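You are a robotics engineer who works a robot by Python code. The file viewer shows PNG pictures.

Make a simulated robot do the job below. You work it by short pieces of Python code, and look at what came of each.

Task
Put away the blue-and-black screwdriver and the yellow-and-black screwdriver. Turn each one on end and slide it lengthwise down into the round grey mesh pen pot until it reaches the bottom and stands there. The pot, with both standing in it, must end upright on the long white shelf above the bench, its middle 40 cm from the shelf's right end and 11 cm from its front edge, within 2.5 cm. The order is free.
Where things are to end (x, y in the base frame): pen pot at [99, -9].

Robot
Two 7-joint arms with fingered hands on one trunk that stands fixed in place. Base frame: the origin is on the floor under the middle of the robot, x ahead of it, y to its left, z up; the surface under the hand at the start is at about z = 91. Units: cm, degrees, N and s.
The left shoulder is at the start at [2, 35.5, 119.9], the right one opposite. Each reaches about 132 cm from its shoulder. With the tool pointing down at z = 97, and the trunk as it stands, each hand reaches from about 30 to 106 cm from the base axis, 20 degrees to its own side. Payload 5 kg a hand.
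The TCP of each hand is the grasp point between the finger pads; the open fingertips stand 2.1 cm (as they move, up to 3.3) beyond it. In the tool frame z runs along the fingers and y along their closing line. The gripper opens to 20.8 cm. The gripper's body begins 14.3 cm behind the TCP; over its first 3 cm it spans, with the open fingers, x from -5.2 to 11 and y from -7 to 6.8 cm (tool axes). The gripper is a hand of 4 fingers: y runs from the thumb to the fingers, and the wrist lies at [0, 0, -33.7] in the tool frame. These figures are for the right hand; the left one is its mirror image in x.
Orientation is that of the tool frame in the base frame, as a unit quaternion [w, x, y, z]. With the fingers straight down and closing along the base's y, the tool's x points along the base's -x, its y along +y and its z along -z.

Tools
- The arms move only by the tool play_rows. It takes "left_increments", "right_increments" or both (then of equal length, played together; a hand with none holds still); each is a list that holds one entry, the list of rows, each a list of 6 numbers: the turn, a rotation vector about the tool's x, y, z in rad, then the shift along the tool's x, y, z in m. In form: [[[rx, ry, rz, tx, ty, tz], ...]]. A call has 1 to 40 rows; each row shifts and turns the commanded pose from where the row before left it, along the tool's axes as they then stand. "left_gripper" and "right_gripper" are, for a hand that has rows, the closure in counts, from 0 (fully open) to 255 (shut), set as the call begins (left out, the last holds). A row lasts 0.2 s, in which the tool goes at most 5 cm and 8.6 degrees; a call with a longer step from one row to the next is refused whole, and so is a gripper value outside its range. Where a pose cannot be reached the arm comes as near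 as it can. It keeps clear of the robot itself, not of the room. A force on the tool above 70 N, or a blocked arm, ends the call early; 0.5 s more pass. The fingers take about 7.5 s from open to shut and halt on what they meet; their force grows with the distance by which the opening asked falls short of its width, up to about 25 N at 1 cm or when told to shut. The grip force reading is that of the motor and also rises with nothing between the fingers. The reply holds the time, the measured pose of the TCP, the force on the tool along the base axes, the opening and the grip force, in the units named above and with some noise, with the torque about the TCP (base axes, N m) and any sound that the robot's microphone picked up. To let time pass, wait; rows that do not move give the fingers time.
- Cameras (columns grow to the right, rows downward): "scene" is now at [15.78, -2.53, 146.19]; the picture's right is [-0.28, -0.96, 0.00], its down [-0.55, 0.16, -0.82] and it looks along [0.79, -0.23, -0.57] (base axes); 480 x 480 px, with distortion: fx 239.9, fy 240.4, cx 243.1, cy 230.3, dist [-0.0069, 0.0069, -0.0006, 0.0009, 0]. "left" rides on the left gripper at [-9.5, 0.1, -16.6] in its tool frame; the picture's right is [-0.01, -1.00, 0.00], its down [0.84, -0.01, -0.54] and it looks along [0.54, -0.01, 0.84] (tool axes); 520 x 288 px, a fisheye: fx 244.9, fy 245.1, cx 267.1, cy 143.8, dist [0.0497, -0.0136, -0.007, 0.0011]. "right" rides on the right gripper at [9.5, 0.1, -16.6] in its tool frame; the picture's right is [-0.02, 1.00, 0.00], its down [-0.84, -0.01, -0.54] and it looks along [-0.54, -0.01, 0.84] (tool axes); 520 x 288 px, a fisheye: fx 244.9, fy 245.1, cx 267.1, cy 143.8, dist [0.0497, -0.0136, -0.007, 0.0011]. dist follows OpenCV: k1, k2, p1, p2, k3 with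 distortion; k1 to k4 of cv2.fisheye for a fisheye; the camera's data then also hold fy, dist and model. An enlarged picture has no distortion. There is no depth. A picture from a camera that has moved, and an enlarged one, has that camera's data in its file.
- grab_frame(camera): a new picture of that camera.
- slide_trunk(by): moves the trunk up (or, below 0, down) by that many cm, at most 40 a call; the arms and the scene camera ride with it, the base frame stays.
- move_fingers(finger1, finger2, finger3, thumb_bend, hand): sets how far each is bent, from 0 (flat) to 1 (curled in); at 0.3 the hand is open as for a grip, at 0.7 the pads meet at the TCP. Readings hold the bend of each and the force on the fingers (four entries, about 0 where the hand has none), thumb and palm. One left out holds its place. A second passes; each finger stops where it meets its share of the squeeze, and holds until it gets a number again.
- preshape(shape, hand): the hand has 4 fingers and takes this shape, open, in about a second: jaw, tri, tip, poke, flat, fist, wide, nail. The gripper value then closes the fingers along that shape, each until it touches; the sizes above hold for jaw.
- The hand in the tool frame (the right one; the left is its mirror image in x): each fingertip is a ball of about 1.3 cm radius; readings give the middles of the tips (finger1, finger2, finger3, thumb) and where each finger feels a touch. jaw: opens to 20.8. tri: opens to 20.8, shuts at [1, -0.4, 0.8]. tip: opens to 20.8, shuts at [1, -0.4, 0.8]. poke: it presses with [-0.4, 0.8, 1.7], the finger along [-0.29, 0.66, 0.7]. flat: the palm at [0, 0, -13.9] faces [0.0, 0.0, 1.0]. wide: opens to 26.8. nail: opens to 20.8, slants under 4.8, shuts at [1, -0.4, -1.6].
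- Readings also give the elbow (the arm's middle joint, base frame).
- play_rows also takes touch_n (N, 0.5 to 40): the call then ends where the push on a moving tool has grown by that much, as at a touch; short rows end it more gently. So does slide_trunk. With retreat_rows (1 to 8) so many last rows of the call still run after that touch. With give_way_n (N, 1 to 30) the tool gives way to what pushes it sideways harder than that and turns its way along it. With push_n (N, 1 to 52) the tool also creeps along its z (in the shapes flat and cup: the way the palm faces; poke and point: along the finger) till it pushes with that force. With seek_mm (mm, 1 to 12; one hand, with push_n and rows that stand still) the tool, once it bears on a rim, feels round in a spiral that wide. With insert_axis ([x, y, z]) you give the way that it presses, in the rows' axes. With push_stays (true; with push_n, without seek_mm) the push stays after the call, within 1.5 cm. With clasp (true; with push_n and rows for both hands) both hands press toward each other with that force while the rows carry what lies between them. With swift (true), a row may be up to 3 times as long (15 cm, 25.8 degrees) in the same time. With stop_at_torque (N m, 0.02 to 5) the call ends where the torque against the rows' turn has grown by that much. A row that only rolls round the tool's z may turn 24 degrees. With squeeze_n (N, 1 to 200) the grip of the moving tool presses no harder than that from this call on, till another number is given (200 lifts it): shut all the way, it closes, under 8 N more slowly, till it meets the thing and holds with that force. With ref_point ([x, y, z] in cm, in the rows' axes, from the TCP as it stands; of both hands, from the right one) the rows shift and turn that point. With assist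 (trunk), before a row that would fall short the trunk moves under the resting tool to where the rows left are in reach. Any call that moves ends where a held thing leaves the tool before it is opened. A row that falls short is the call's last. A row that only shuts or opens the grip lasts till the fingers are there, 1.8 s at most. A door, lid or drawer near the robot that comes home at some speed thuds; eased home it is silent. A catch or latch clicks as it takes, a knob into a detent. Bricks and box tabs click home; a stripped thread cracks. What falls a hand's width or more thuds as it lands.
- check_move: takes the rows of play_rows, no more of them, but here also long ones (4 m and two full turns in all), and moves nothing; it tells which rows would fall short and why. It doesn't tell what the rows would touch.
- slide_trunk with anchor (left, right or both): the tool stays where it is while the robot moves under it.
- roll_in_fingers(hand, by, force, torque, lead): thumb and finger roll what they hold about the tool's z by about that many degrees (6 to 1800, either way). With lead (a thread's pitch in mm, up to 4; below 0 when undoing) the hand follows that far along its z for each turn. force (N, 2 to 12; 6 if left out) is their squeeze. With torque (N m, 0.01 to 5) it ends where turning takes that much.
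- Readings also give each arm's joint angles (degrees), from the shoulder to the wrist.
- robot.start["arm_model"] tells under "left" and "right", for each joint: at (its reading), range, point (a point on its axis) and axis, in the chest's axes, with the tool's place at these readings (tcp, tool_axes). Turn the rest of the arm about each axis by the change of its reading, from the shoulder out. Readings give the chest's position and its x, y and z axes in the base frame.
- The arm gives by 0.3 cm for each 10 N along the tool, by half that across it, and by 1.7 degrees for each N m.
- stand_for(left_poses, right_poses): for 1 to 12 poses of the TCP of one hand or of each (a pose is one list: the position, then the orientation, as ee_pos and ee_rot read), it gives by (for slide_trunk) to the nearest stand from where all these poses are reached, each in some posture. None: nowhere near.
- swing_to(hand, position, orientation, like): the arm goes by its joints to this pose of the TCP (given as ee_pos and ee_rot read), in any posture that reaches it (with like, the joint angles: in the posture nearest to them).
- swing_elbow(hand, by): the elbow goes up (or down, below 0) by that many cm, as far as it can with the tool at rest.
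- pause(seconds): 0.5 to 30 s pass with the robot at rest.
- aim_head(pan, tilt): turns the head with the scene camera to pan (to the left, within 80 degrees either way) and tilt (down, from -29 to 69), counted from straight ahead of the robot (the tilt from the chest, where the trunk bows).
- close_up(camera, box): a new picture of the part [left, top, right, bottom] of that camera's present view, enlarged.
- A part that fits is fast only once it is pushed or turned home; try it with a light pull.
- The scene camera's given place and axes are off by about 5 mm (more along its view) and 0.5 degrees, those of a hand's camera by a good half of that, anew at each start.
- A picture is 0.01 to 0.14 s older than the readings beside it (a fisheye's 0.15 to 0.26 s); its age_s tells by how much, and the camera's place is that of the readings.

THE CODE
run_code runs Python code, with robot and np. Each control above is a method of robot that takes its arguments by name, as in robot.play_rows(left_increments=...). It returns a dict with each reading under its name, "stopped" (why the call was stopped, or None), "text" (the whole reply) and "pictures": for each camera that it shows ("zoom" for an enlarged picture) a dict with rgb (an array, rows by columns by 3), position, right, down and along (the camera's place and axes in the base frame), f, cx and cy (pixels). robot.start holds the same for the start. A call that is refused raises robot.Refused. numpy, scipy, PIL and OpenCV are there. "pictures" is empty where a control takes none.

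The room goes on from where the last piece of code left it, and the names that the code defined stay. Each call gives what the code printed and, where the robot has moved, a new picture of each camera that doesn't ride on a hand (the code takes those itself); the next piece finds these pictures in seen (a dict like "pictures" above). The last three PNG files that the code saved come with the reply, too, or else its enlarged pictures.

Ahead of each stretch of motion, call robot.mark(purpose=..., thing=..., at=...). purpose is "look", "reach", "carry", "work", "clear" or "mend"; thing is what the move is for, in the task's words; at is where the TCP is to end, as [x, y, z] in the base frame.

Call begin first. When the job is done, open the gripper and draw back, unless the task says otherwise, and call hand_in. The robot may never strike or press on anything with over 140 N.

Request:
begin()

```text
The code runs in /workdir/runs/start0.
t: 0.0
left_ee_pos: [45.44, 10.53, 149.74]
left_ee_rot: [-0.001, 0.092, 0.996, 0.0]
left_wrist_force: [0.6, 0.2, 0.4]
left_moment: [0.0, -0.04, 0.01]
left_gripper_width: 20.79
left_gripper_force: 0.1
left_shape: jaw
left_bend: [0.3, 0.3, 0.3, 0.3]
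left_finger forces: [0.0, 0.0, 0.0, 0.0, 0.1, 0.1]
left_fingertips: [[-2.82, 11.73, 0.78], [2.9, 11.65, 0.79], [2.92, -11.72, 0.81], [-3.0, -11.66, 0.78]]
left_joint angles: [146.3, 19.1, -90.9, 77.6, -38.2, 115.2, -30.1]
left_elbow: [29.56, 48.91, 160.85]
right_ee_pos: [48.73, -29.76, 155.64]
right_ee_rot: [0.0, 0.092, 0.996, 0.0]
right_wrist_force: [-1.0, -0.3, -0.4]
right_moment: [0.01, -0.01, 0.02]
right_gripper_width: 20.77
right_gripper_force: 0.1
right_shape: jaw
right_bend: [0.3, 0.3, 0.3, 0.3]
right_finger forces: [0.0, 0.0, 0.1, 0.0, 0.0, 0.0]
right_fingertips: [[2.89, 11.63, 0.95], [-2.91, 11.6, 0.89], [-2.88, -11.59, 0.98], [3.0, -11.71, 0.85]]
right_joint angles: [168.0, 22.9, -131.2, 71.6, -26.8, 115.2, 136.7]
right_elbow: [14.59, -52.93, 166.35]
trunk travel left (down, up): [-57.6, 4.5]
chest position: [-0.08, 0.01, 119.76]
chest axes: [[1.0, 0.0, -0.0007], [0.0, 1.0, 0.0], [0.0007, 0.0, 1.0]]
head pan, tilt: [-16.2, 34.8]
at 0 s; pictures: scene
```

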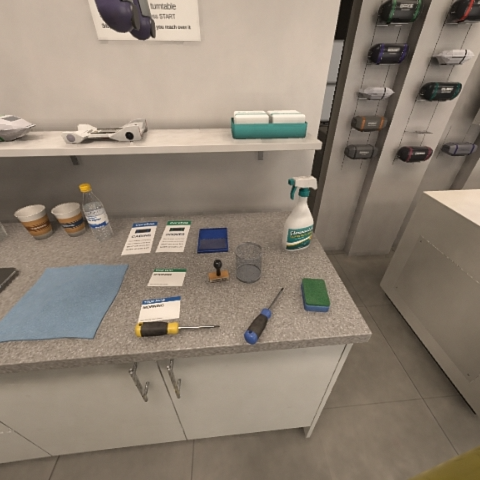

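```python
import numpy as np, cv2
from PIL import Image
print(robot.start.keys())
print(robot.start['arm_model'])
p=robot.start['pictures']['scene']
print({k:v for k,v in p.items() if k!='rgb'})
def save(r,name):
    Image.fromarray(r).save(name)
z=robot.close_up(camera='scene',box=[120,220,340,370])
print(z['text']); print({k:v for k,v in z['pictures']['zoom'].items() if k!='rgb'}, z['pictures']['zoom']['rgb'].shape)
save(z['pictures']['zoom']['rgb'],'a.png')
L=robot.grab_frame(camera='left'); R=robot.grab_frame(camera='right')
print({k:v for k,v in L['pictures']['left'].items() if k!='rgb'})
print({k:v for k,v in R['pictures']['right'].items() if k!='rgb'})
save(L['pictures']['left']['rgb'],'b.png');save(R['pictures']['right']['rgb'],'c.png')
```

```text
dict_keys(['stopped', 'text', 't', 'left_ee_pos', 'left_ee_rot', 'left_wrist_force', 'left_moment', 'left_gripper_width', 'left_gripper_force', 'left_shape', 'left_bend', 'left_finger forces', 'left_fingertips', 'left_joint angles', 'left_elbow', 'right_ee_pos', 'right_ee_rot', 'right_wrist_force', 'right_moment', 'right_gripper_width', 'right_gripper_force', 'right_shape', 'right_bend', 'right_finger forces', 'right_fingertips', 'right_joint angles', 'right_elbow', 'trunk travel left (down, up)', 'chest position', 'chest axes', 'head pan, tilt', 'pictures', 'arm_model'])
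{'left': {'at': [146.29, 19.12, -90.94, 77.64, -38.23, 115.16, -30.13], 'range': [[-66.0, 170.0], [-23.0, 147.0], [-147.0, 147.0], [2.0, 144.0], [-164.0, 164.0], [-115.0, 115.0], [-172.0, 172.0]], 'point': [[2.0, 26.86, 0.0], [2.0, 35.53, 0.0], [10.02, 40.54, 12.02], [29.46, 48.71, 41.03], [35.77, 37.81, 50.08], [45.46, 10.54, 63.69], [45.47, 10.54, 58.19]], 'axis': [[0.0, -1.0, 0.0], [-0.8318, 0.0, 0.5551], [-0.5245, -0.3275, -0.7859], [0.8287, 0.0154, -0.5594], [-0.3031, 0.8527, -0.4255], [0.9421, 0.3352, 0.0007], [-0.0008, 0.0001, 1.0]], 'slides': [False, False, False, False, False, False, False], 'tcp': [45.49, 10.53, 29.97], 'tool_axes': [[-0.9831, 0.1829, -0.0008], [0.1829, 0.9831, 0.0], [0.0008, -0.0001, -1.0]]}, 'right': {'at': [167.95, 22.91, -131.22, 71.58, -26.81, 115.16, 136.73], 'range': [[-66.0, 170.0], [-23.0, 147.0], [-147.0, 147.0], [2.0, 144.0], [-164.0, 164.0], [-115.0, 115.0], [-172.0, 172.0]], 'point': [[2.0, -26.86, 0.0], [2.0, -35.53, 0.0], [4.94, -41.48, 13.77], [14.43, -52.8, 46.46], [25.27, -46.94, 55.87], [48.62, -29.85, 69.49], [48.63, -29.85, 63.99]], 'axis': [[0.0, -1.0, 0.0], [0.978, 0.0, -0.2087], [0.1923, -0.3893, 0.9008], [-0.682, 0.607, 0.4079], [0.7302, 0.5343, 0.4258], [-0.5904, 0.8071, -0.0002], [0.0006, 0.0003, -1.0]], 'slides': [False, False, False, False, False, False, False], 'tcp': [48.65, -29.84, 35.77], 'tool_axes': [[-0.9831, 0.1829, -0.0006], [0.1829, 0.9831, 0.0004], [0.0006, 0.0003, -1.0]]}}
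{'position': array([ 15.78,  -2.53, 146.19]), 'right': array([-0.2785, -0.9604,  0.    ]), 'down': array([-0.5486,  0.1591, -0.8208]), 'along': array([ 0.7883, -0.2286, -0.5712]), 'f': 239.9, 'cx': 243.1, 'cy': 230.3, 'fy': 240.4, 'dist': array([-0.0069,  0.0069, -0.0006,  0.0009,  0.    ]), 'model': 'radial', 'age_s': 0.037}
2.18 times; it has an f, cx and cy of its own
{'position': array([ 15.78,  -2.53, 146.19]), 'right': array([-0.2785, -0.9604,  0.    ]), 'down': array([-0.5486,  0.1591, -0.8208]), 'along': array([ 0.7883, -0.2286, -0.5712]), 'f': 521.9, 'cx': 268.9, 'cy': 98.9, 'age_s': 0.037} (480, 480, 3)
{'position': array([ 54.97,   8.8 , 166.24]), 'right': array([-1.671e-01, -9.860e-01,  6.000e-04]), 'down': array([-0.8307,  0.1411,  0.5384]), 'along': array([-0.5309,  0.0895, -0.8427]), 'f': 244.9, 'cx': 267.1, 'cy': 143.8, 'fy': 245.1, 'dist': array([ 0.0497, -0.0136, -0.007 ,  0.0011]), 'model': 'fisheye', 'age_s': 0.223}
{'position': array([ 39.35, -28.01, 172.13]), 'right': array([ 1.976e-01,  9.803e-01, -8.000e-04]), 'down': array([ 0.8255, -0.1659,  0.5393]), 'along': array([ 0.5286, -0.1073, -0.8421]), 'f': 244.9, 'cx': 267.1, 'cy': 143.8, 'fy': 245.1, 'dist': array([ 0.0497, -0.0136, -0.007 ,  0.0011]), 'model': 'fisheye', 'age_s': 0.196}
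at 0 s; pictures: a.png, b.png, c.png
```

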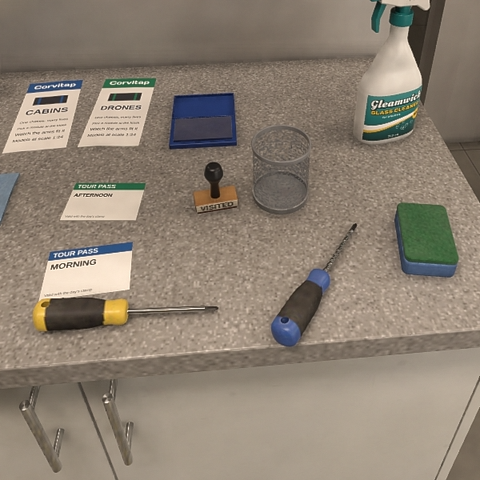

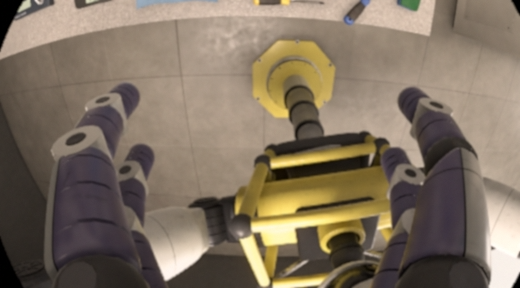

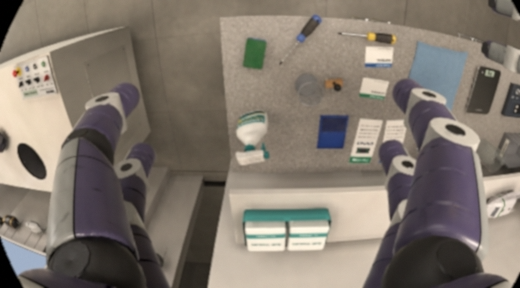

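```python
from scipy.spatial.transform import Rotation as Rot
def ray(p,u,v):
    if p.get('model')=='fisheye':
        K=np.array([[p['f'],0,p['cx']],[0,p['fy'],p['cy']],[0,0,1]])
        x,y=cv2.fisheye.undistortPoints(np.array([[[u,v]]],float),K,np.array(p['dist'],float))[0,0]
    elif p.get('model')=='radial':
        K=np.array([[p['f'],0,p['cx']],[0,p['fy'],p['cy']],[0,0,1]])
        x,y=cv2.undistortPoints(np.array([[[u,v]]],float),K,np.array(p['dist'],float))[0,0]
    else:
        x=(u-p['cx'])/p['f']; y=(v-p['cy'])/p.get('fy',p['f'])
    d=np.array(p['along'])+x*np.array(p['right'])+y*np.array(p['down'])
    return np.array(p['position'],float), d/np.linalg.norm(d)
def onz(p,u,v,z):
    o,d=ray(p,u,v); return o+d*(z-o[2])/d[2]
def proj(p,P):
    P=np.atleast_2d(np.array(P,float))-p['position']
    c=np.stack([P@p['right'],P@p['down'],P@p['along']],1)
    K=np.array([[p['f'],0,p['cx']],[0,p.get('fy',p['f']),p['cy']],[0,0,1]])
    if p.get('model')=='fisheye':
        return cv2.fisheye.projectPoints(c[None],np.zeros(3),np.zeros(3),K,np.array(p['dist'],float))[0][0]
    D=np.array(p['dist'],float) if p.get('model')=='radial' else np.zeros(5)
    return cv2.projectPoints(c,np.zeros(3),np.zeros(3),K,D)[0][:,0]
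def tri(*rs):
    A=np.zeros((3,3));b=np.zeros(3)
    for o,d in rs:
        M=np.eye(3)-np.outer(d,d);A+=M;b+=M@o
    X=np.linalg.solve(A,b)
    return X,[round(float(np.linalg.norm(np.cross(X-o,d))),2) for o,d in rs]
def zoom(cam,box,name,scale=2):
    z=robot.close_up(camera=cam,box=box)['pictures']['zoom']
    im=Image.fromarray(z['rgb'])
    z=dict(z)
    if scale!=1:
        im=im.resize((im.width*scale,im.height*scale),Image.BICUBIC)
        z['f']*=scale; z['cx']=(z['cx']+.5)*scale-.5; z['cy']=(z['cy']+.5)*scale-.5
        if 'fy' in z: z['fy']*=scale
        z['rgb']=np.array(im)
    im.save(name)
    return z
np.set_printoptions(precision=2,suppress=True,linewidth=150)
S0=robot.start['pictures']['scene'];R0=R['pictures']['right'];L0=L['pictures']['left']
zs1=zoom('scene',[200,225,280,305],'a.png')
zs2=zoom('scene',[225,275,305,355],'b.png')
zs3=zoom('scene',[128,280,228,380],'c.png')
```

```text
at 0 s; pictures: a.png, b.png, c.png
```

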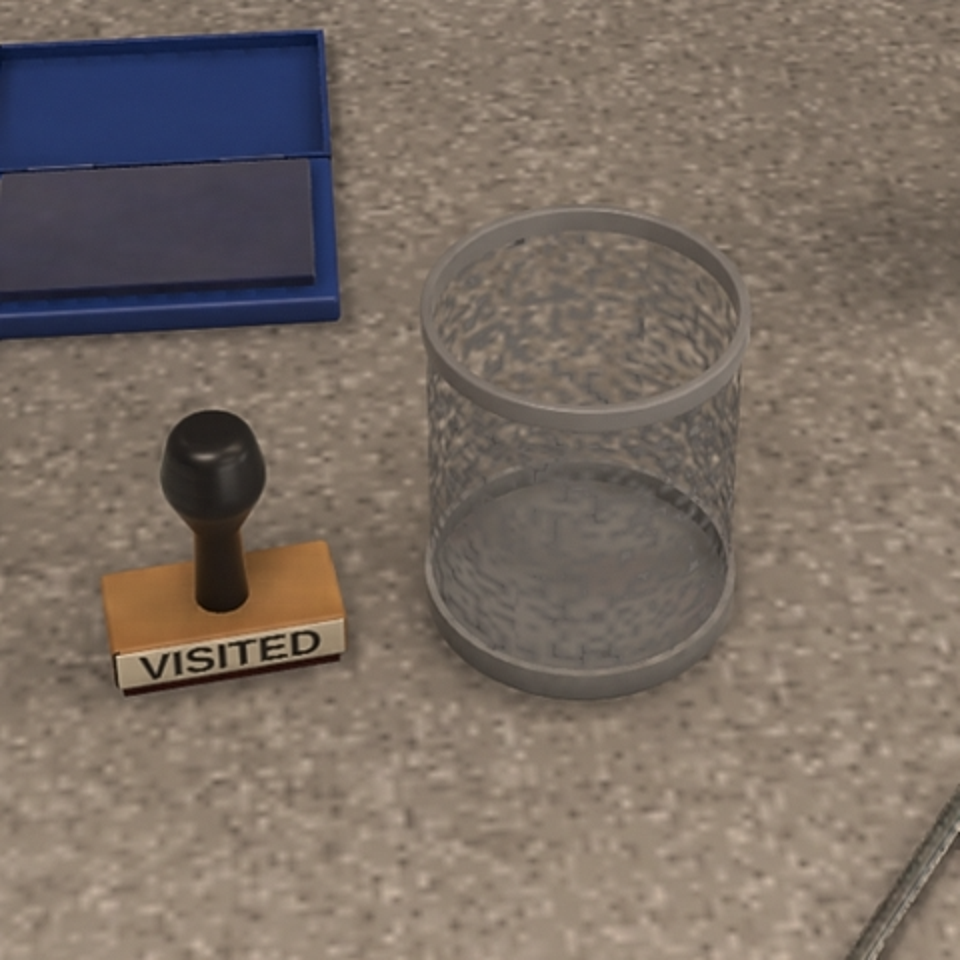

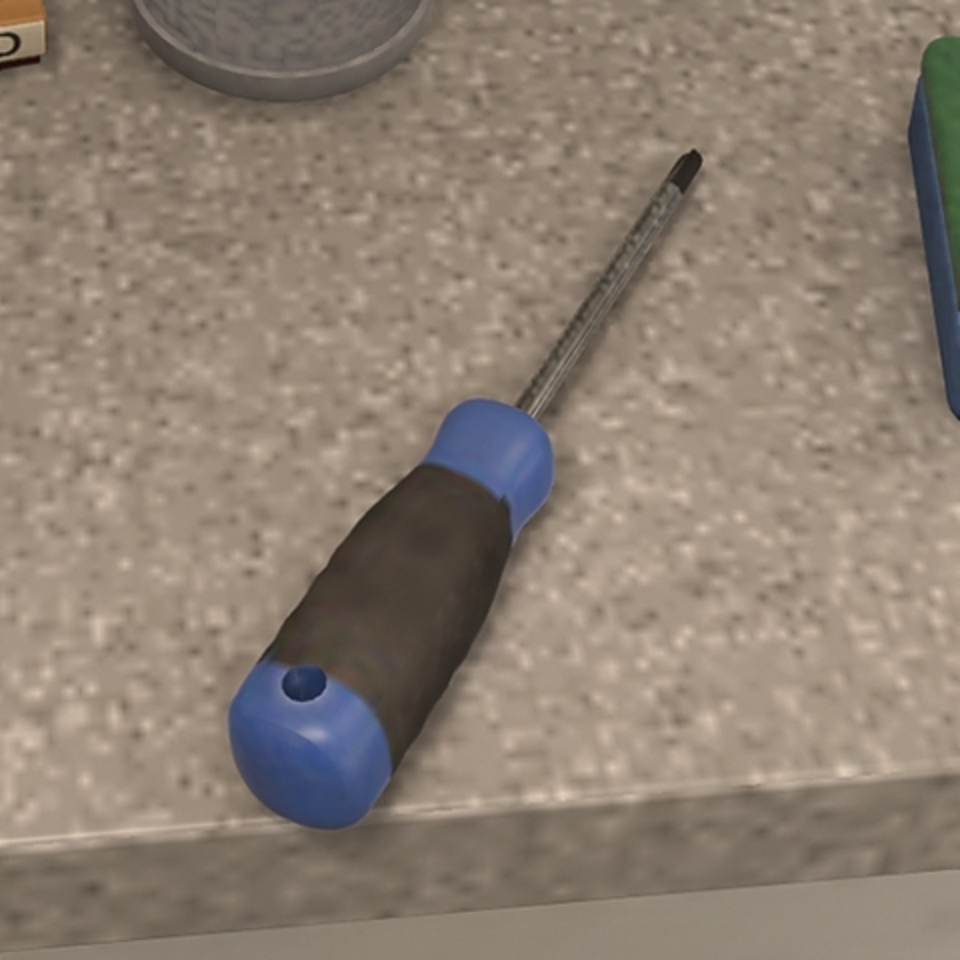

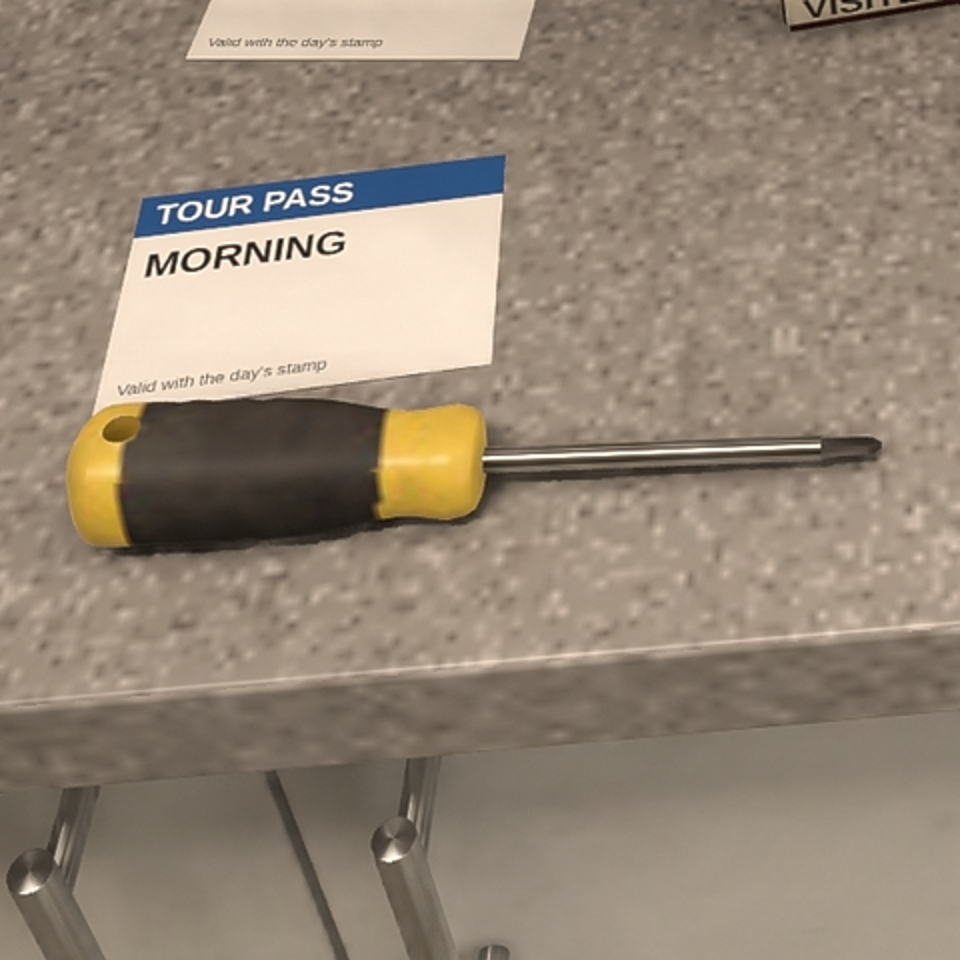

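```python
zr1=zoom('right',[265,5,415,115],'a.png')
zr2=zoom('right',[200,140,400,280],'b.png')
zs4=zoom('scene',[130,60,340,220],'c.png')
for z in (zr1,zr2): print({k:v for k,v in z.items() if k!='rgb'},z['rgb'].shape)
```

```text
{'position': array([ 39.35, -28.01, 172.13]), 'right': array([ 0.2 ,  0.98, -0.  ]), 'down': array([ 0.83, -0.17,  0.54]), 'along': array([ 0.53, -0.11, -0.84]), 'f': 1346.8, 'cx': 12.7, 'cy': 1081.3, 'age_s': 0.196} (1040, 1040, 3)
{'position': array([ 39.35, -28.01, 172.13]), 'right': array([ 0.2 ,  0.98, -0.  ]), 'down': array([ 0.83, -0.17,  0.54]), 'along': array([ 0.53, -0.11, -0.84]), 'f': 1069.8, 'cx': 330.3, 'cy': 166.1, 'age_s': 0.196} (1040, 1040, 3)
at 0 s; pictures: a.png, b.png, c.png
```

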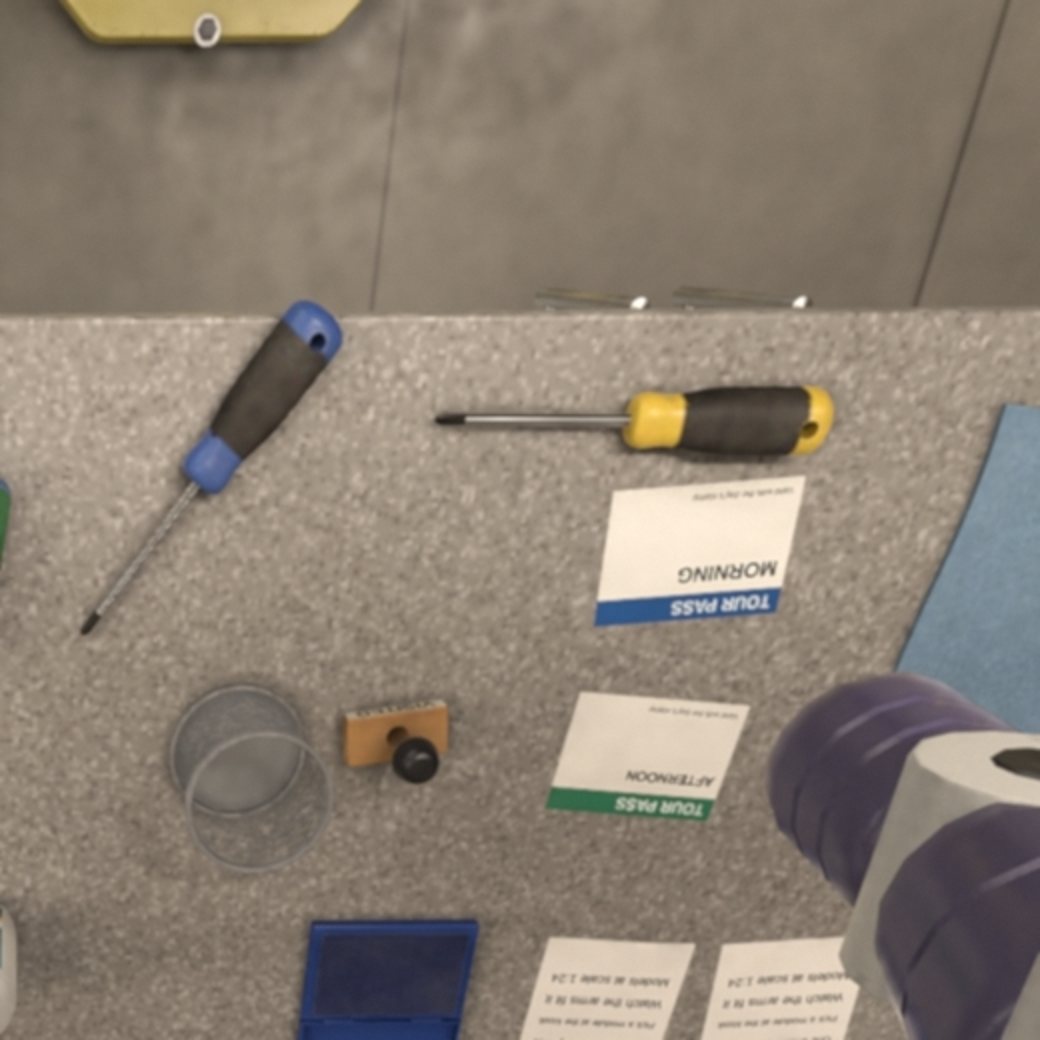

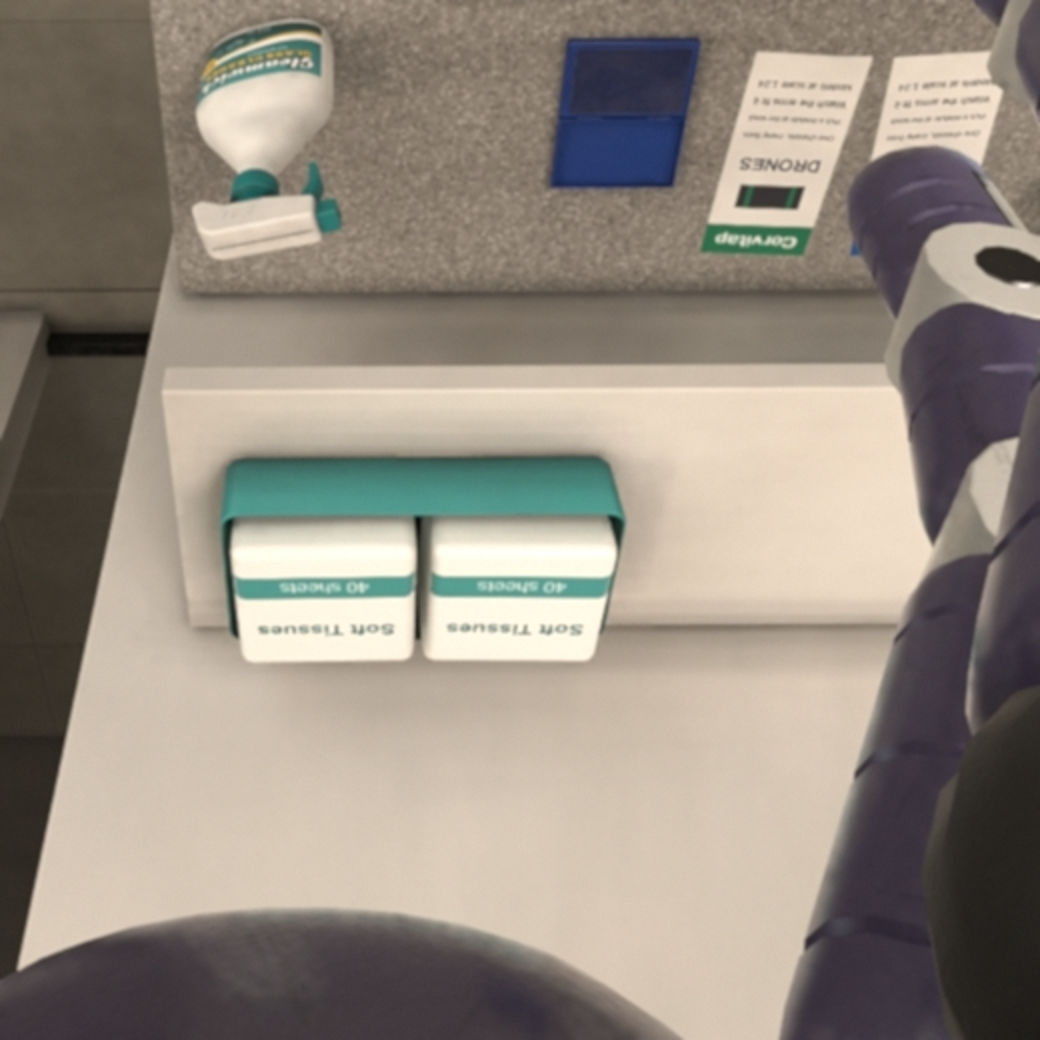

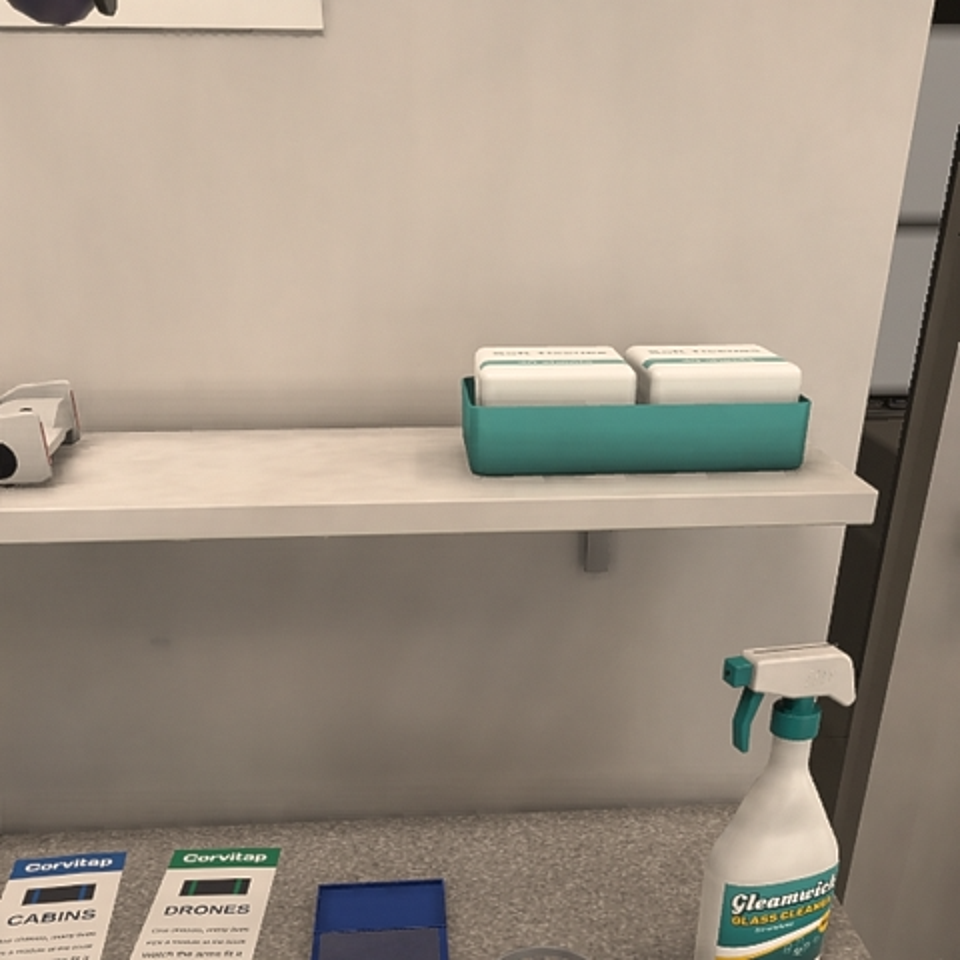

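```python
def T(n,a,pa,b,pb):
    X,e=tri(ray(a,*pa),ray(b,*pb)); print(n,X,e); return X
T('card TL',zs3,(142,198),zr1,(778,612))
T('card TR',zs3,(506,155),zr1,(595,626))
T('card BR',zs3,(492,363),zr1,(613,491))
T('card2 BL',zs3,(186,59),zr1,(749,706))
T('card2 BR',zs3,(519,59),zr1,(581,692))
T('ytip',zs3,(882,445),zr1,(436,419))
T('y neck',zs3,(484,460),zr1,(628,421))
T('y hole',zs3,(121,429),zr1,(810,429))
T('y end',zs3,(68,478),zr1,(833,421))
T('btip',zs2,(697,152),zr1,(84,632))
T('b hole',zs2,(304,683),zr1,(318,341))
T('b neck',zs2,(520,420),zr1,(196,485))
T('pot top',zs1,(585,310),zr1,(258,802))
T('pot bot',zs1,(581,570),zr1,(238,749))
T('stamp',zs1,(212,460),zr1,(415,759))
T('shelf corner',zs4,(878,491),zr2,(163,390))
T('shelf corner low',zs4,(873,522),zr2,(167,369))
T('shelf back corner',zs4,(790,426),zr2,(190,627))
T('pad corner',zs4,(443,880),zr2,(551,186))
T('drones corner',zs4,(280,848),zr2,(701,252))
for n,z,pts in (('sc',zs3,[(142,198),(506,155),(492,363)]),('r',zr1,[(778,612),(595,626),(613,491)])):
    print(n,[onz(z,*q,91) for q in pts])
```

```text
card TL [67.74 12.83 89.47] [0.12, 0.12]
card TR [66.41  2.11 89.43] [0.05, 0.05]
card BR [58.97  2.99 89.33] [0.12, 0.12]
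card2 BL [73.34 11.75 89.32] [0.15, 0.15]
card2 BR [70.33  1.42 89.38] [0.06, 0.06]
ytip [53.08 -7.02 89.83] [0.0, 0.0]
y neck [55.25  3.31 90.27] [0.12, 0.12]
y hole [57.14 12.06 92.58] [0.18, 0.18]
y end [57.25 13.85 91.08] [0.04, 0.04]
btip [ 60.44 -28.07  90.19] [0.08, 0.08]
b hole [ 47.71 -13.61  92.61] [0.01, 0.01]
b neck [ 53.57 -20.59  91.  ] [0.06, 0.06]
pot top [ 69.39 -19.91  99.36] [0.05, 0.05]
pot bot [ 69.38 -19.84  90.27] [0.03, 0.03]
stamp [ 69.94 -10.28  96.17] [0.14, 0.14]
shelf corner [ 81.37 -46.54 126.42] [0.02, 0.02]
shelf corner low [ 81.64 -46.71 124.31] [0.07, 0.07]
shelf back corner [104.12 -51.64 125.81] [0.45, 0.45]
pad corner [ 97.03 -18.95  90.02] [0.01, 0.01]
drones corner [108.3   -5.27  89.03] [0.05, 0.05]
sc [array([66.43, 12.52, 91.  ]), array([65.05,  2.03, 91.  ]), array([57.79,  2.93, 91.  ])]
r [array([67.16, 11.95, 91.  ]), array([65.87,  1.49, 91.  ]), array([58.52,  2.25, 91.  ])]
at 0 s; pictures: none, as the robot has not moved
```

```python
zl1=zoom('left',[240,0,400,60],'a.png')
zs5=zoom('scene',[80,0,180,60],'b.png')
zs6=zoom('scene',[260,160,400,360],'c.png')
AM=robot.start['arm_model']
def fk(q,hand='right',chest=np.array([-0.08,0.01,119.76])):
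    m=AM[hand]; Rm=np.eye(3); t=np.zeros(3); pts=[];ax=[]
    for i in range(7):
        a=np.array(m['axis'][i]);a/=np.linalg.norm(a); p=np.array(m['point'][i])
        pts.append(Rm@p+t+chest); ax.append(Rm@a)
        Ri=Rot.from_rotvec(a*np.radians(q[i]-m['at'][i])).as_matrix()
        t=t+Rm@(p-Ri@p); Rm=Rm@Ri
    return Rm@np.array(m['tcp'])+t+chest, Rm@np.array(m['tool_axes']).T, np.array(pts), np.array(ax)
print(fk(AM['right']['at'])[:3])
def q2R(q): return Rot.from_quat([q[1],q[2],q[3],q[0]]).as_matrix()
def R2q(Rm):
    x,y,z,w=Rot.from_matrix(Rm).as_quat(); return [w,x,y,z]
print(q2R(robot.start['right_ee_rot']))
```

```text
(array([ 48.57, -29.83, 155.53]), array([[-0.98,  0.18,  0.  ],
       [ 0.18,  0.98,  0.  ],
       [-0.  ,  0.  , -1.  ]]), array([[  1.92, -26.85, 119.76],
       [  1.92, -35.52, 119.76],
       [  4.86, -41.47, 133.53],
       [ 14.35, -52.79, 166.22],
       [ 25.19, -46.93, 175.63],
       [ 48.54, -29.84, 189.25],
       [ 48.55, -29.84, 183.75]]))
[[-0.98  0.18  0.  ]
 [ 0.18  0.98  0.  ]
 [ 0.    0.   -1.  ]]
at 0 s; pictures: a.png, b.png, c.png
```

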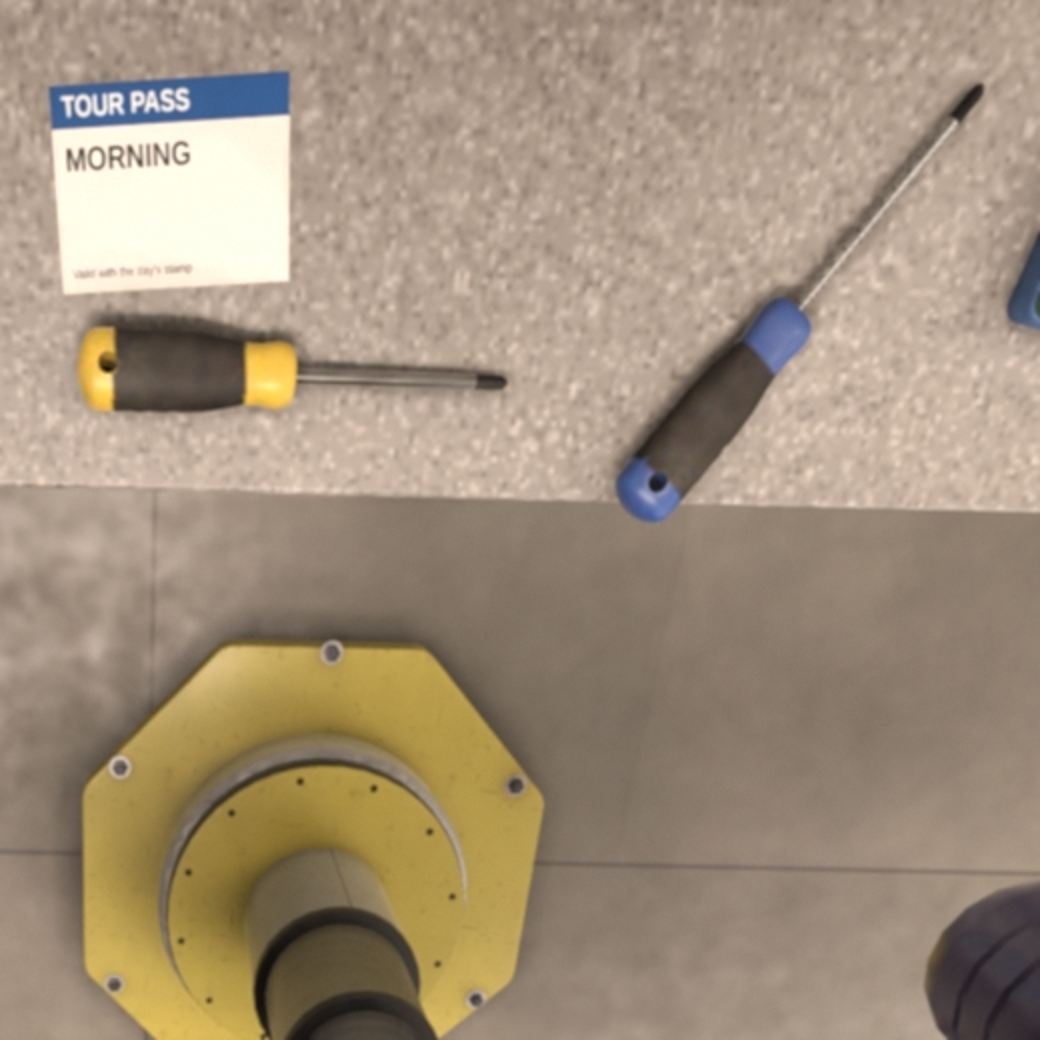

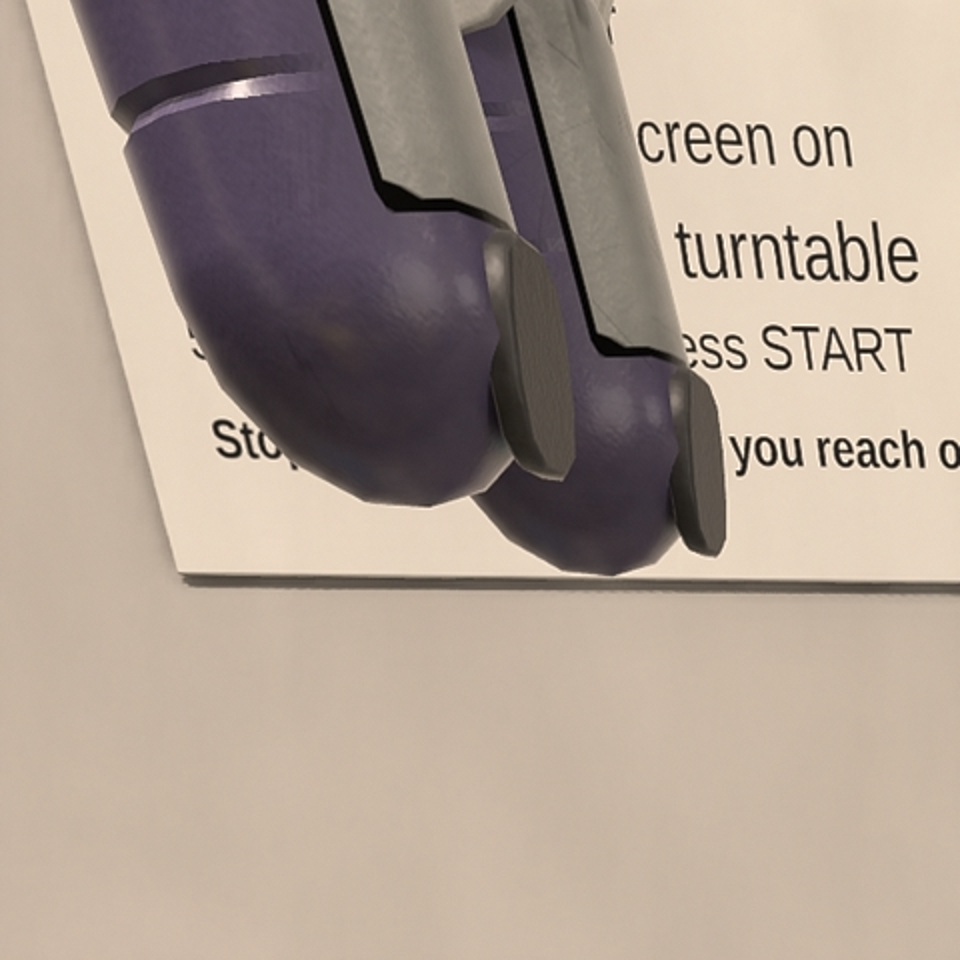

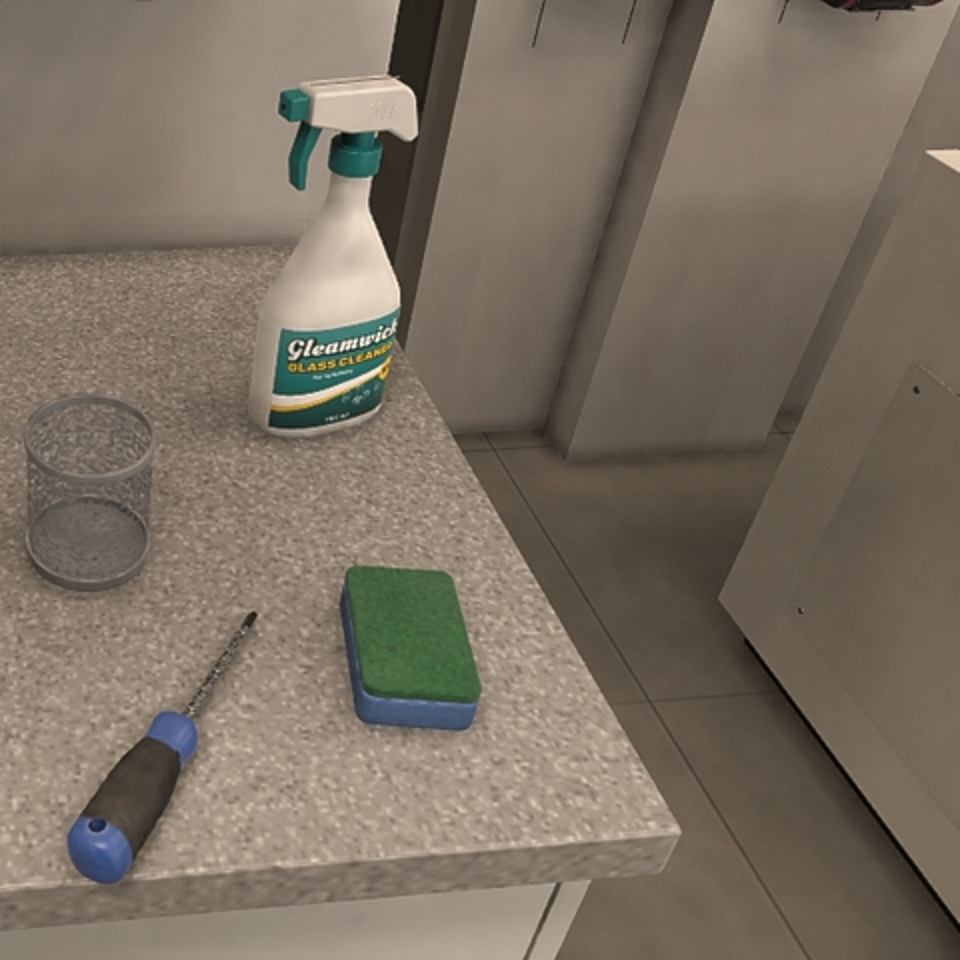

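```python
from scipy.optimize import least_squares
for z in (zs1,zs2,zs3,zs4,zs5,zs6): z['cam']='scene'
for z in (zr1,zr2): z['cam']='right'
zl1['cam']='left'
OBS={
'cTL':[(zs3,(142,198)),(zr1,(778,612)),(zl1,(50,87))],
'cTR':[(zs3,(506,155)),(zr1,(595,626)),(zl1,(289,71))],
'cBR':[(zs3,(492,363)),(zr1,(613,491)),(zl1,(289,280))],
'cBL':[(zr1,(805,476)),(zl1,(63,294))],
'c2BL':[(zs3,(186,59)),(zr1,(749,706))],
'c2BR':[(zs3,(519,59)),(zr1,(581,692))],
'cdr':[(zs4,(280,848)),(zr2,(701,252))],
'ytip':[(zs3,(882,445)),(zr1,(436,419)),(zl1,(507,382))],
'yhole':[(zs3,(121,429)),(zr1,(810,429)),(zl1,(107,362))],
'yend':[(zs3,(68,478)),(zr1,(833,421)),(zl1,(79,368))],
'btip':[(zs2,(697,152)),(zr1,(84,632)),(zl1,(981,85))],
'bhole':[(zs2,(304,683)),(zr1,(318,341)),(zl1,(657,483))],
'pottop':[(zs1,(585,310)),(zr1,(258,802))],
'potbot':[(zs1,(581,570)),(zr1,(238,749))],
'stamp':[(zs1,(212,460)),(zr1,(415,759))],
'shelfc':[(zs4,(878,491)),(zr2,(163,390))],
'shelfl':[(zs4,(873,522)),(zr2,(167,369))],
'nozzle':[(zs4,(738,671)),(zr2,(329,214))],
}
CAL={'scene':np.zeros(6),'right':np.zeros(6),'left':np.zeros(6)}
def cor(p,c=None):
    c=CAL[p['cam']] if c is None else c
    M=np.stack([p['right'],p['down'],p['along']],1)
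    M2=M@Rot.from_rotvec(np.radians(c[:3])).as_matrix()
    q={k:v for k,v in p.items()}
    q['position']=p['position']+M@c[3:]; q['right'],q['down'],q['along']=M2.T
    return q
def BA(OBS,zprior=None):
    names=list(OBS); X0=[tri(*[ray(p,*uv) for p,uv in OBS[n]])[0] for n in names]
    cams=['scene','right','left']; sig={'scene':[.3,.3,.3,.3,.3,.5],'right':[.18]*3+[.17,.17,.28],'left':[.18]*3+[.17,.17,.28]}
    def f(x):
        C={c:x[6*i:6*i+6] for i,c in enumerate(cams)}; zt=x[18]; X=x[19:].reshape(-1,3); r=[]
        for c in cams: r+=list(C[c]/np.array(sig[c]))
        for n,P in zip(names,X):
            for p,uv in OBS[n]: r+=list((proj(cor(p,C[p['cam']]),P)[0]-uv)/(p['f']*0.0012))
            if n[0]=='c': r.append((P[2]-zt)/0.03)
        if zprior: r.append((zt-zprior[0])/zprior[1])
        return np.array(r)
    s=least_squares(f,np.r_[np.zeros(18),90.5,np.ravel(X0)])
    cov=np.linalg.inv(s.jac.T@s.jac)
    print('cost',s.cost,'zt',s.x[18],'+-',cov[18,18]**.5)
    for i,c in enumerate(cams): CAL[c]=s.x[6*i:6*i+6]; print(c,CAL[c])
    return dict(zip(names,s.x[19:].reshape(-1,3)))
PT=BA(OBS)
PT=BA(OBS,(91,.3))
for n in PT: print(n,PT[n])
```

```text
cost 13.377901793330818 zt 91.10084094753387 +- 0.6103506721501699
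scene [ 0.41  0.06 -0.15  0.23 -0.02  0.49]
right [ 0.09  0.02 -0.05  0.02 -0.01 -0.08]
left [-0.03 -0.16  0.04 -0.06  0.02  0.01]
cost 13.38886200618597 zt 91.01955479618879 +- 0.26929672252438186
scene [ 0.4   0.06 -0.16  0.23  0.    0.49]
right [ 0.09  0.01 -0.05  0.01 -0.01 -0.08]
left [-0.03 -0.16  0.03 -0.06  0.02  0.01]
cTL [66.93 11.94 91.03]
cTR [65.67  1.51 91.02]
cBR [58.32  2.35 91.02]
cBL [59.59 12.82 91.01]
c2BL [72.36 10.88 91.02]
c2BR [69.47  0.82 91.02]
cdr [106.34  -5.73  91.02]
ytip [52.57 -7.43 91.54]
yhole [56.55 11.22 94.13]
yend [56.53 12.77 92.92]
btip [ 60.   -28.04  91.6 ]
bhole [ 47.35 -13.83  94.22]
pottop [ 68.71 -19.99 100.59]
potbot [ 68.62 -19.94  91.84]
stamp [ 69.19 -10.56  97.52]
shelfc [ 80.72 -46.2  127.04]
shelfl [ 80.97 -46.35 124.98]
nozzle [ 77.26 -35.75 117.09]
at 0 s; pictures: none, as the robot has not moved
```

```python
c=cor(zr1)
bb=onz(c,320,305,92.7); bn=onz(c,196,485,92.2); print('blue butt,neck',bb,bn,np.linalg.norm(bb-PT['btip']),np.linalg.norm(bn-PT['btip']))
print('blue w',np.linalg.norm(onz(c,282,320,92.7)-onz(c,334,358,92.7)),np.linalg.norm(onz(c,232,385,92.5)-onz(c,284,420,92.5)),np.linalg.norm(onz(c,209,431,92.3)-onz(c,243,459,92.3)))
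print('blue black ends',np.linalg.norm(onz(c,226,445,92.3)-PT['btip']),np.linalg.norm(onz(c,307,340,92.6)-PT['btip']))
yb=onz(c,833,421,92.9); yn=onz(c,626,421,92.3); print('yellow',yb,yn,np.linalg.norm(yb-PT['ytip']),np.linalg.norm(yn-PT['ytip']))
print('yel w',np.linalg.norm(onz(c,803,386,92.8)-onz(c,795,454,92.8)),np.linalg.norm(onz(c,742,387,92.6)-onz(c,735,454,92.6)),np.linalg.norm(onz(c,684,395,92.4)-onz(c,678,447,92.4)),np.linalg.norm(onz(c,648,392,92.3)-onz(c,643,449,92.3)))
print('yel black ends',np.linalg.norm(onz(c,681,421,92.4)-PT['ytip']),np.linalg.norm(onz(c,799,420,92.8)-PT['ytip']))
s=cor(zs1)
print('pot d',np.linalg.norm(onz(s,420,310,100.6)-onz(s,750,310,100.6)),np.linalg.norm(onz(s,431,310,100.6)-onz(s,739,310,100.6)),np.linalg.norm(onz(s,425,570,91.8)-onz(s,737,570,91.8)))
s=cor(zs6)
print('bottle',onz(s,262,428,91),onz(s,380,410,91),'corner',onz(s,681,830,91),'edge',onz(s,0,884,91),'sponge',onz(s,410,630,94))
def Rxz(x,z):
    x=np.array(x,float);x/=np.linalg.norm(x); z=np.array(z,float); z=z-x*(x@z); z/=np.linalg.norm(z)
    return np.stack([x,np.cross(z,x),z],1)
def dirv(yaw,el=0): 
    y,e=np.radians([yaw,el]); return np.array([np.cos(y)*np.cos(e),np.sin(y)*np.cos(e),np.sin(e)])
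lo,hi=np.array(AM['right']['range']).T
def ik(P,Rm,q0,elz=None):
    def f(q):
        p,r,pts,_=fk(q)
        e=[*(p-P),*(Rot.from_matrix(r@Rm.T).as_rotvec()*40),*((q-q0)*0.001)]
        if elz is not None: e.append((pts[3][2]-elz)*0.05)
        return e
    s=least_squares(f,np.clip(q0,lo+.1,hi-.1),bounds=(lo,hi)); p,r,pts,_=fk(s.x)
    return s.x,round(float(np.linalg.norm(s.fun[:6])),2),pts[3],pts[5]
poses={'blue grasp':([49.5,-16,94],Rxz(dirv(131),[0,0,-1])),
'blue vert':([68.7,-20,120],Rxz([0,0,1],dirv(70))),
'blue in':([69,-16,105.5],Rxz(dirv(75,60),dirv(75))),
'yel grasp':([55.7,8.5,94],Rxz(dirv(79),[0,0,-1])),
'yel vert':([68.7,-20,120],Rxz([0,0,1],dirv(45))),
'yel in':([72,-23,105.5],Rxz(dirv(-45,60),dirv(45))),
'pot':([68.7,-20,96.5],Rxz(dirv(40,60),dirv(40))),
'shelf':([98.8,-9,132.5],Rxz(dirv(10,60),dirv(10))),}
for n,(P,Rm) in poses.items():
    for ez in (145,130,115,100):
        q,e,el,w=ik(np.array(P),Rm,np.array([100,60,-90,90,0,40,90.]),ez); print(n,ez,q.round(0),e,el.round(0),w.round(0))
```

```text
blue butt,neck [ 45.91 -13.37  92.7 ] [ 53.22 -20.61  92.2 ] 20.374611424061772 10.076877145641516
blue w 3.3719267414267047 3.366519610361394 2.3928825593518765
blue black ends 12.568742327391194 18.818829183927825
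yellow [56.63 12.92 92.9 ] [54.58  2.37 92.3 ] 20.793960487914756 10.024243070857707
yel w 3.323368045113932 3.2786322278669164 2.5382809043020793 2.7915500925534222
yel black ends 12.924514626405815 19.022268386956398
pot d 8.181164293065713 7.635753276292387 8.267116531672771
bottle [ 77.18 -36.35  91.  ] [ 76.71 -46.04  91.  ] corner [ 40.66 -43.56  91.  ] edge [47.59 -8.86 91.  ] sponge [ 54.3  -35.08  94.  ]
blue grasp 145 [ 150.    7. -147.  117.  -21.   47.  172.] 10.2 [ 30. -40. 162.] [ 54. -14. 131.]
blue grasp 130 [ 150.    7. -147.  117.  -22.   47.  172.] 10.2 [ 30. -40. 162.] [ 54. -14. 131.]
blue grasp 115 [ 150.    7. -147.  117.  -22.   47.  172.] 10.2 [ 30. -40. 162.] [ 54. -14. 131.]
blue grasp 100 [ 150.    7. -147.  117.  -22.   47.  172.] 10.2 [ 30. -40. 162.] [ 54. -14. 131.]
blue vert 145 [ 136.   61. -147.  117.   49.   34.  139.] 0.02 [ 23. -79. 137.] [ 57. -52. 120.]
blue vert 130 [ 123.   67. -129.  117.   32.   28.  152.] 0.0 [ 22. -81. 130.] [ 57. -52. 120.]
blue vert 115 [ 100.   71. -102.  117.    9.   25.  172.] 0.04 [ 22. -83. 123.] [ 57. -52. 120.]
blue vert 100 [ 100.   71. -101.  117.    9.   25.  172.] 0.12 [ 22. -83. 122.] [ 57. -52. 120.]
blue in 145 [ 134.   47. -147.  113.   14.   26.  172.] 1.28 [ 30. -72. 143.] [ 62. -44. 121.]
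blue in 130 [ 134.   48. -147.  113.   14.   26.  172.] 1.28 [ 30. -72. 143.] [ 62. -44. 121.]
blue in 115 [ 134.   48. -147.  113.   14.   26.  172.] 1.28 [ 30. -72. 143.] [ 62. -44. 121.]
blue in 100 [ 134.   48. -147.  113.   14.   26.  172.] 1.29 [ 30. -72. 143.] [ 62. -44. 121.]
yel grasp 145 [ 121.    3. -115.   98.  121.  -66.   93.] 0.0 [ 46. -34. 145.] [ 56.   9. 128.]
yel grasp 130 [102.   7. -94.  98. 101. -86. 101.] 0.0 [ 52. -38. 130.] [ 56.   9. 128.]
yel grasp 115 [  84.    6.  -74.   98.   86. -106.  102.] 0.0 [ 53. -37. 115.] [ 56.   9. 128.]
yel grasp 100 [  76.    3.  -65.   98.   78. -115.  101.] 0.03 [ 52. -34. 109.] [ 56.   8. 128.]
yel vert 145 [ 84.  74. -83. 136.   8. -17. 172.] 0.14 [ 19. -84. 118.] [ 45. -44. 120.]
yel vert 130 [ 83.  74. -82. 136.   7. -17. 172.] 0.06 [ 19. -84. 118.] [ 45. -44. 120.]
yel vert 115 [ 70.  73. -68. 136.  18. -18. 159.] 0.0 [ 19. -83. 115.] [ 45. -44. 120.]
yel vert 100 [ 36.  60. -27. 136.  50. -29. 118.] 0.0 [ 20. -79. 100.] [ 45. -44. 120.]
yel in 145 [ 34.  68. -45. 128.  18.  -8. 172.] 0.22 [ 16. -82. 103.] [ 48. -47. 106.]
yel in 130 [ 34.  67. -44. 128.  18.  -8. 172.] 0.14 [ 16. -82. 103.] [ 48. -47. 106.]
yel in 115 [ 33.  67. -44. 128.  18.  -8. 172.] 0.06 [ 16. -82. 103.] [ 48. -47. 106.]
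yel in 100 [ 28.  65. -37. 128.  36. -10. 152.] 0.0 [ 16. -81. 100.] [ 48. -47. 106.]
pot 145 [ 121.   59. -135.  134.   20.  -27.  172.] 0.07 [ 28. -78. 132.] [ 46. -39. 113.]
pot 130 [ 117.   61. -130.  134.   24.  -28.  167.] 0.0 [ 27. -79. 130.] [ 46. -39. 113.]
pot 115 [ 78.  67. -85. 134.  42. -39. 138.] 0.0 [ 25. -81. 115.] [ 46. -39. 113.]
pot 100 [ 42.  59. -44. 134.  49. -53. 119.] 0.0 [ 23. -78. 100.] [ 46. -39. 113.]
shelf 145 [ 123.   23. -103.   85.   69.  -57.  153.] 0.0 [ 43. -52. 145.] [ 70. -14. 149.]
shelf 130 [101.  22. -71.  85.  51. -76. 142.] 0.0 [ 49. -52. 130.] [ 70. -14. 149.]
shelf 115 [ 81.   9. -38.  85.  27. -92. 122.] 0.0 [ 52. -41. 115.] [ 70. -14. 149.]
shelf 100 [ 71. -16.  -6.  85.  -6. -97.  93.] 0.02 [ 49. -21. 107.] [ 70. -14. 149.]
at 0 s; pictures: none, as the robot has not moved
```

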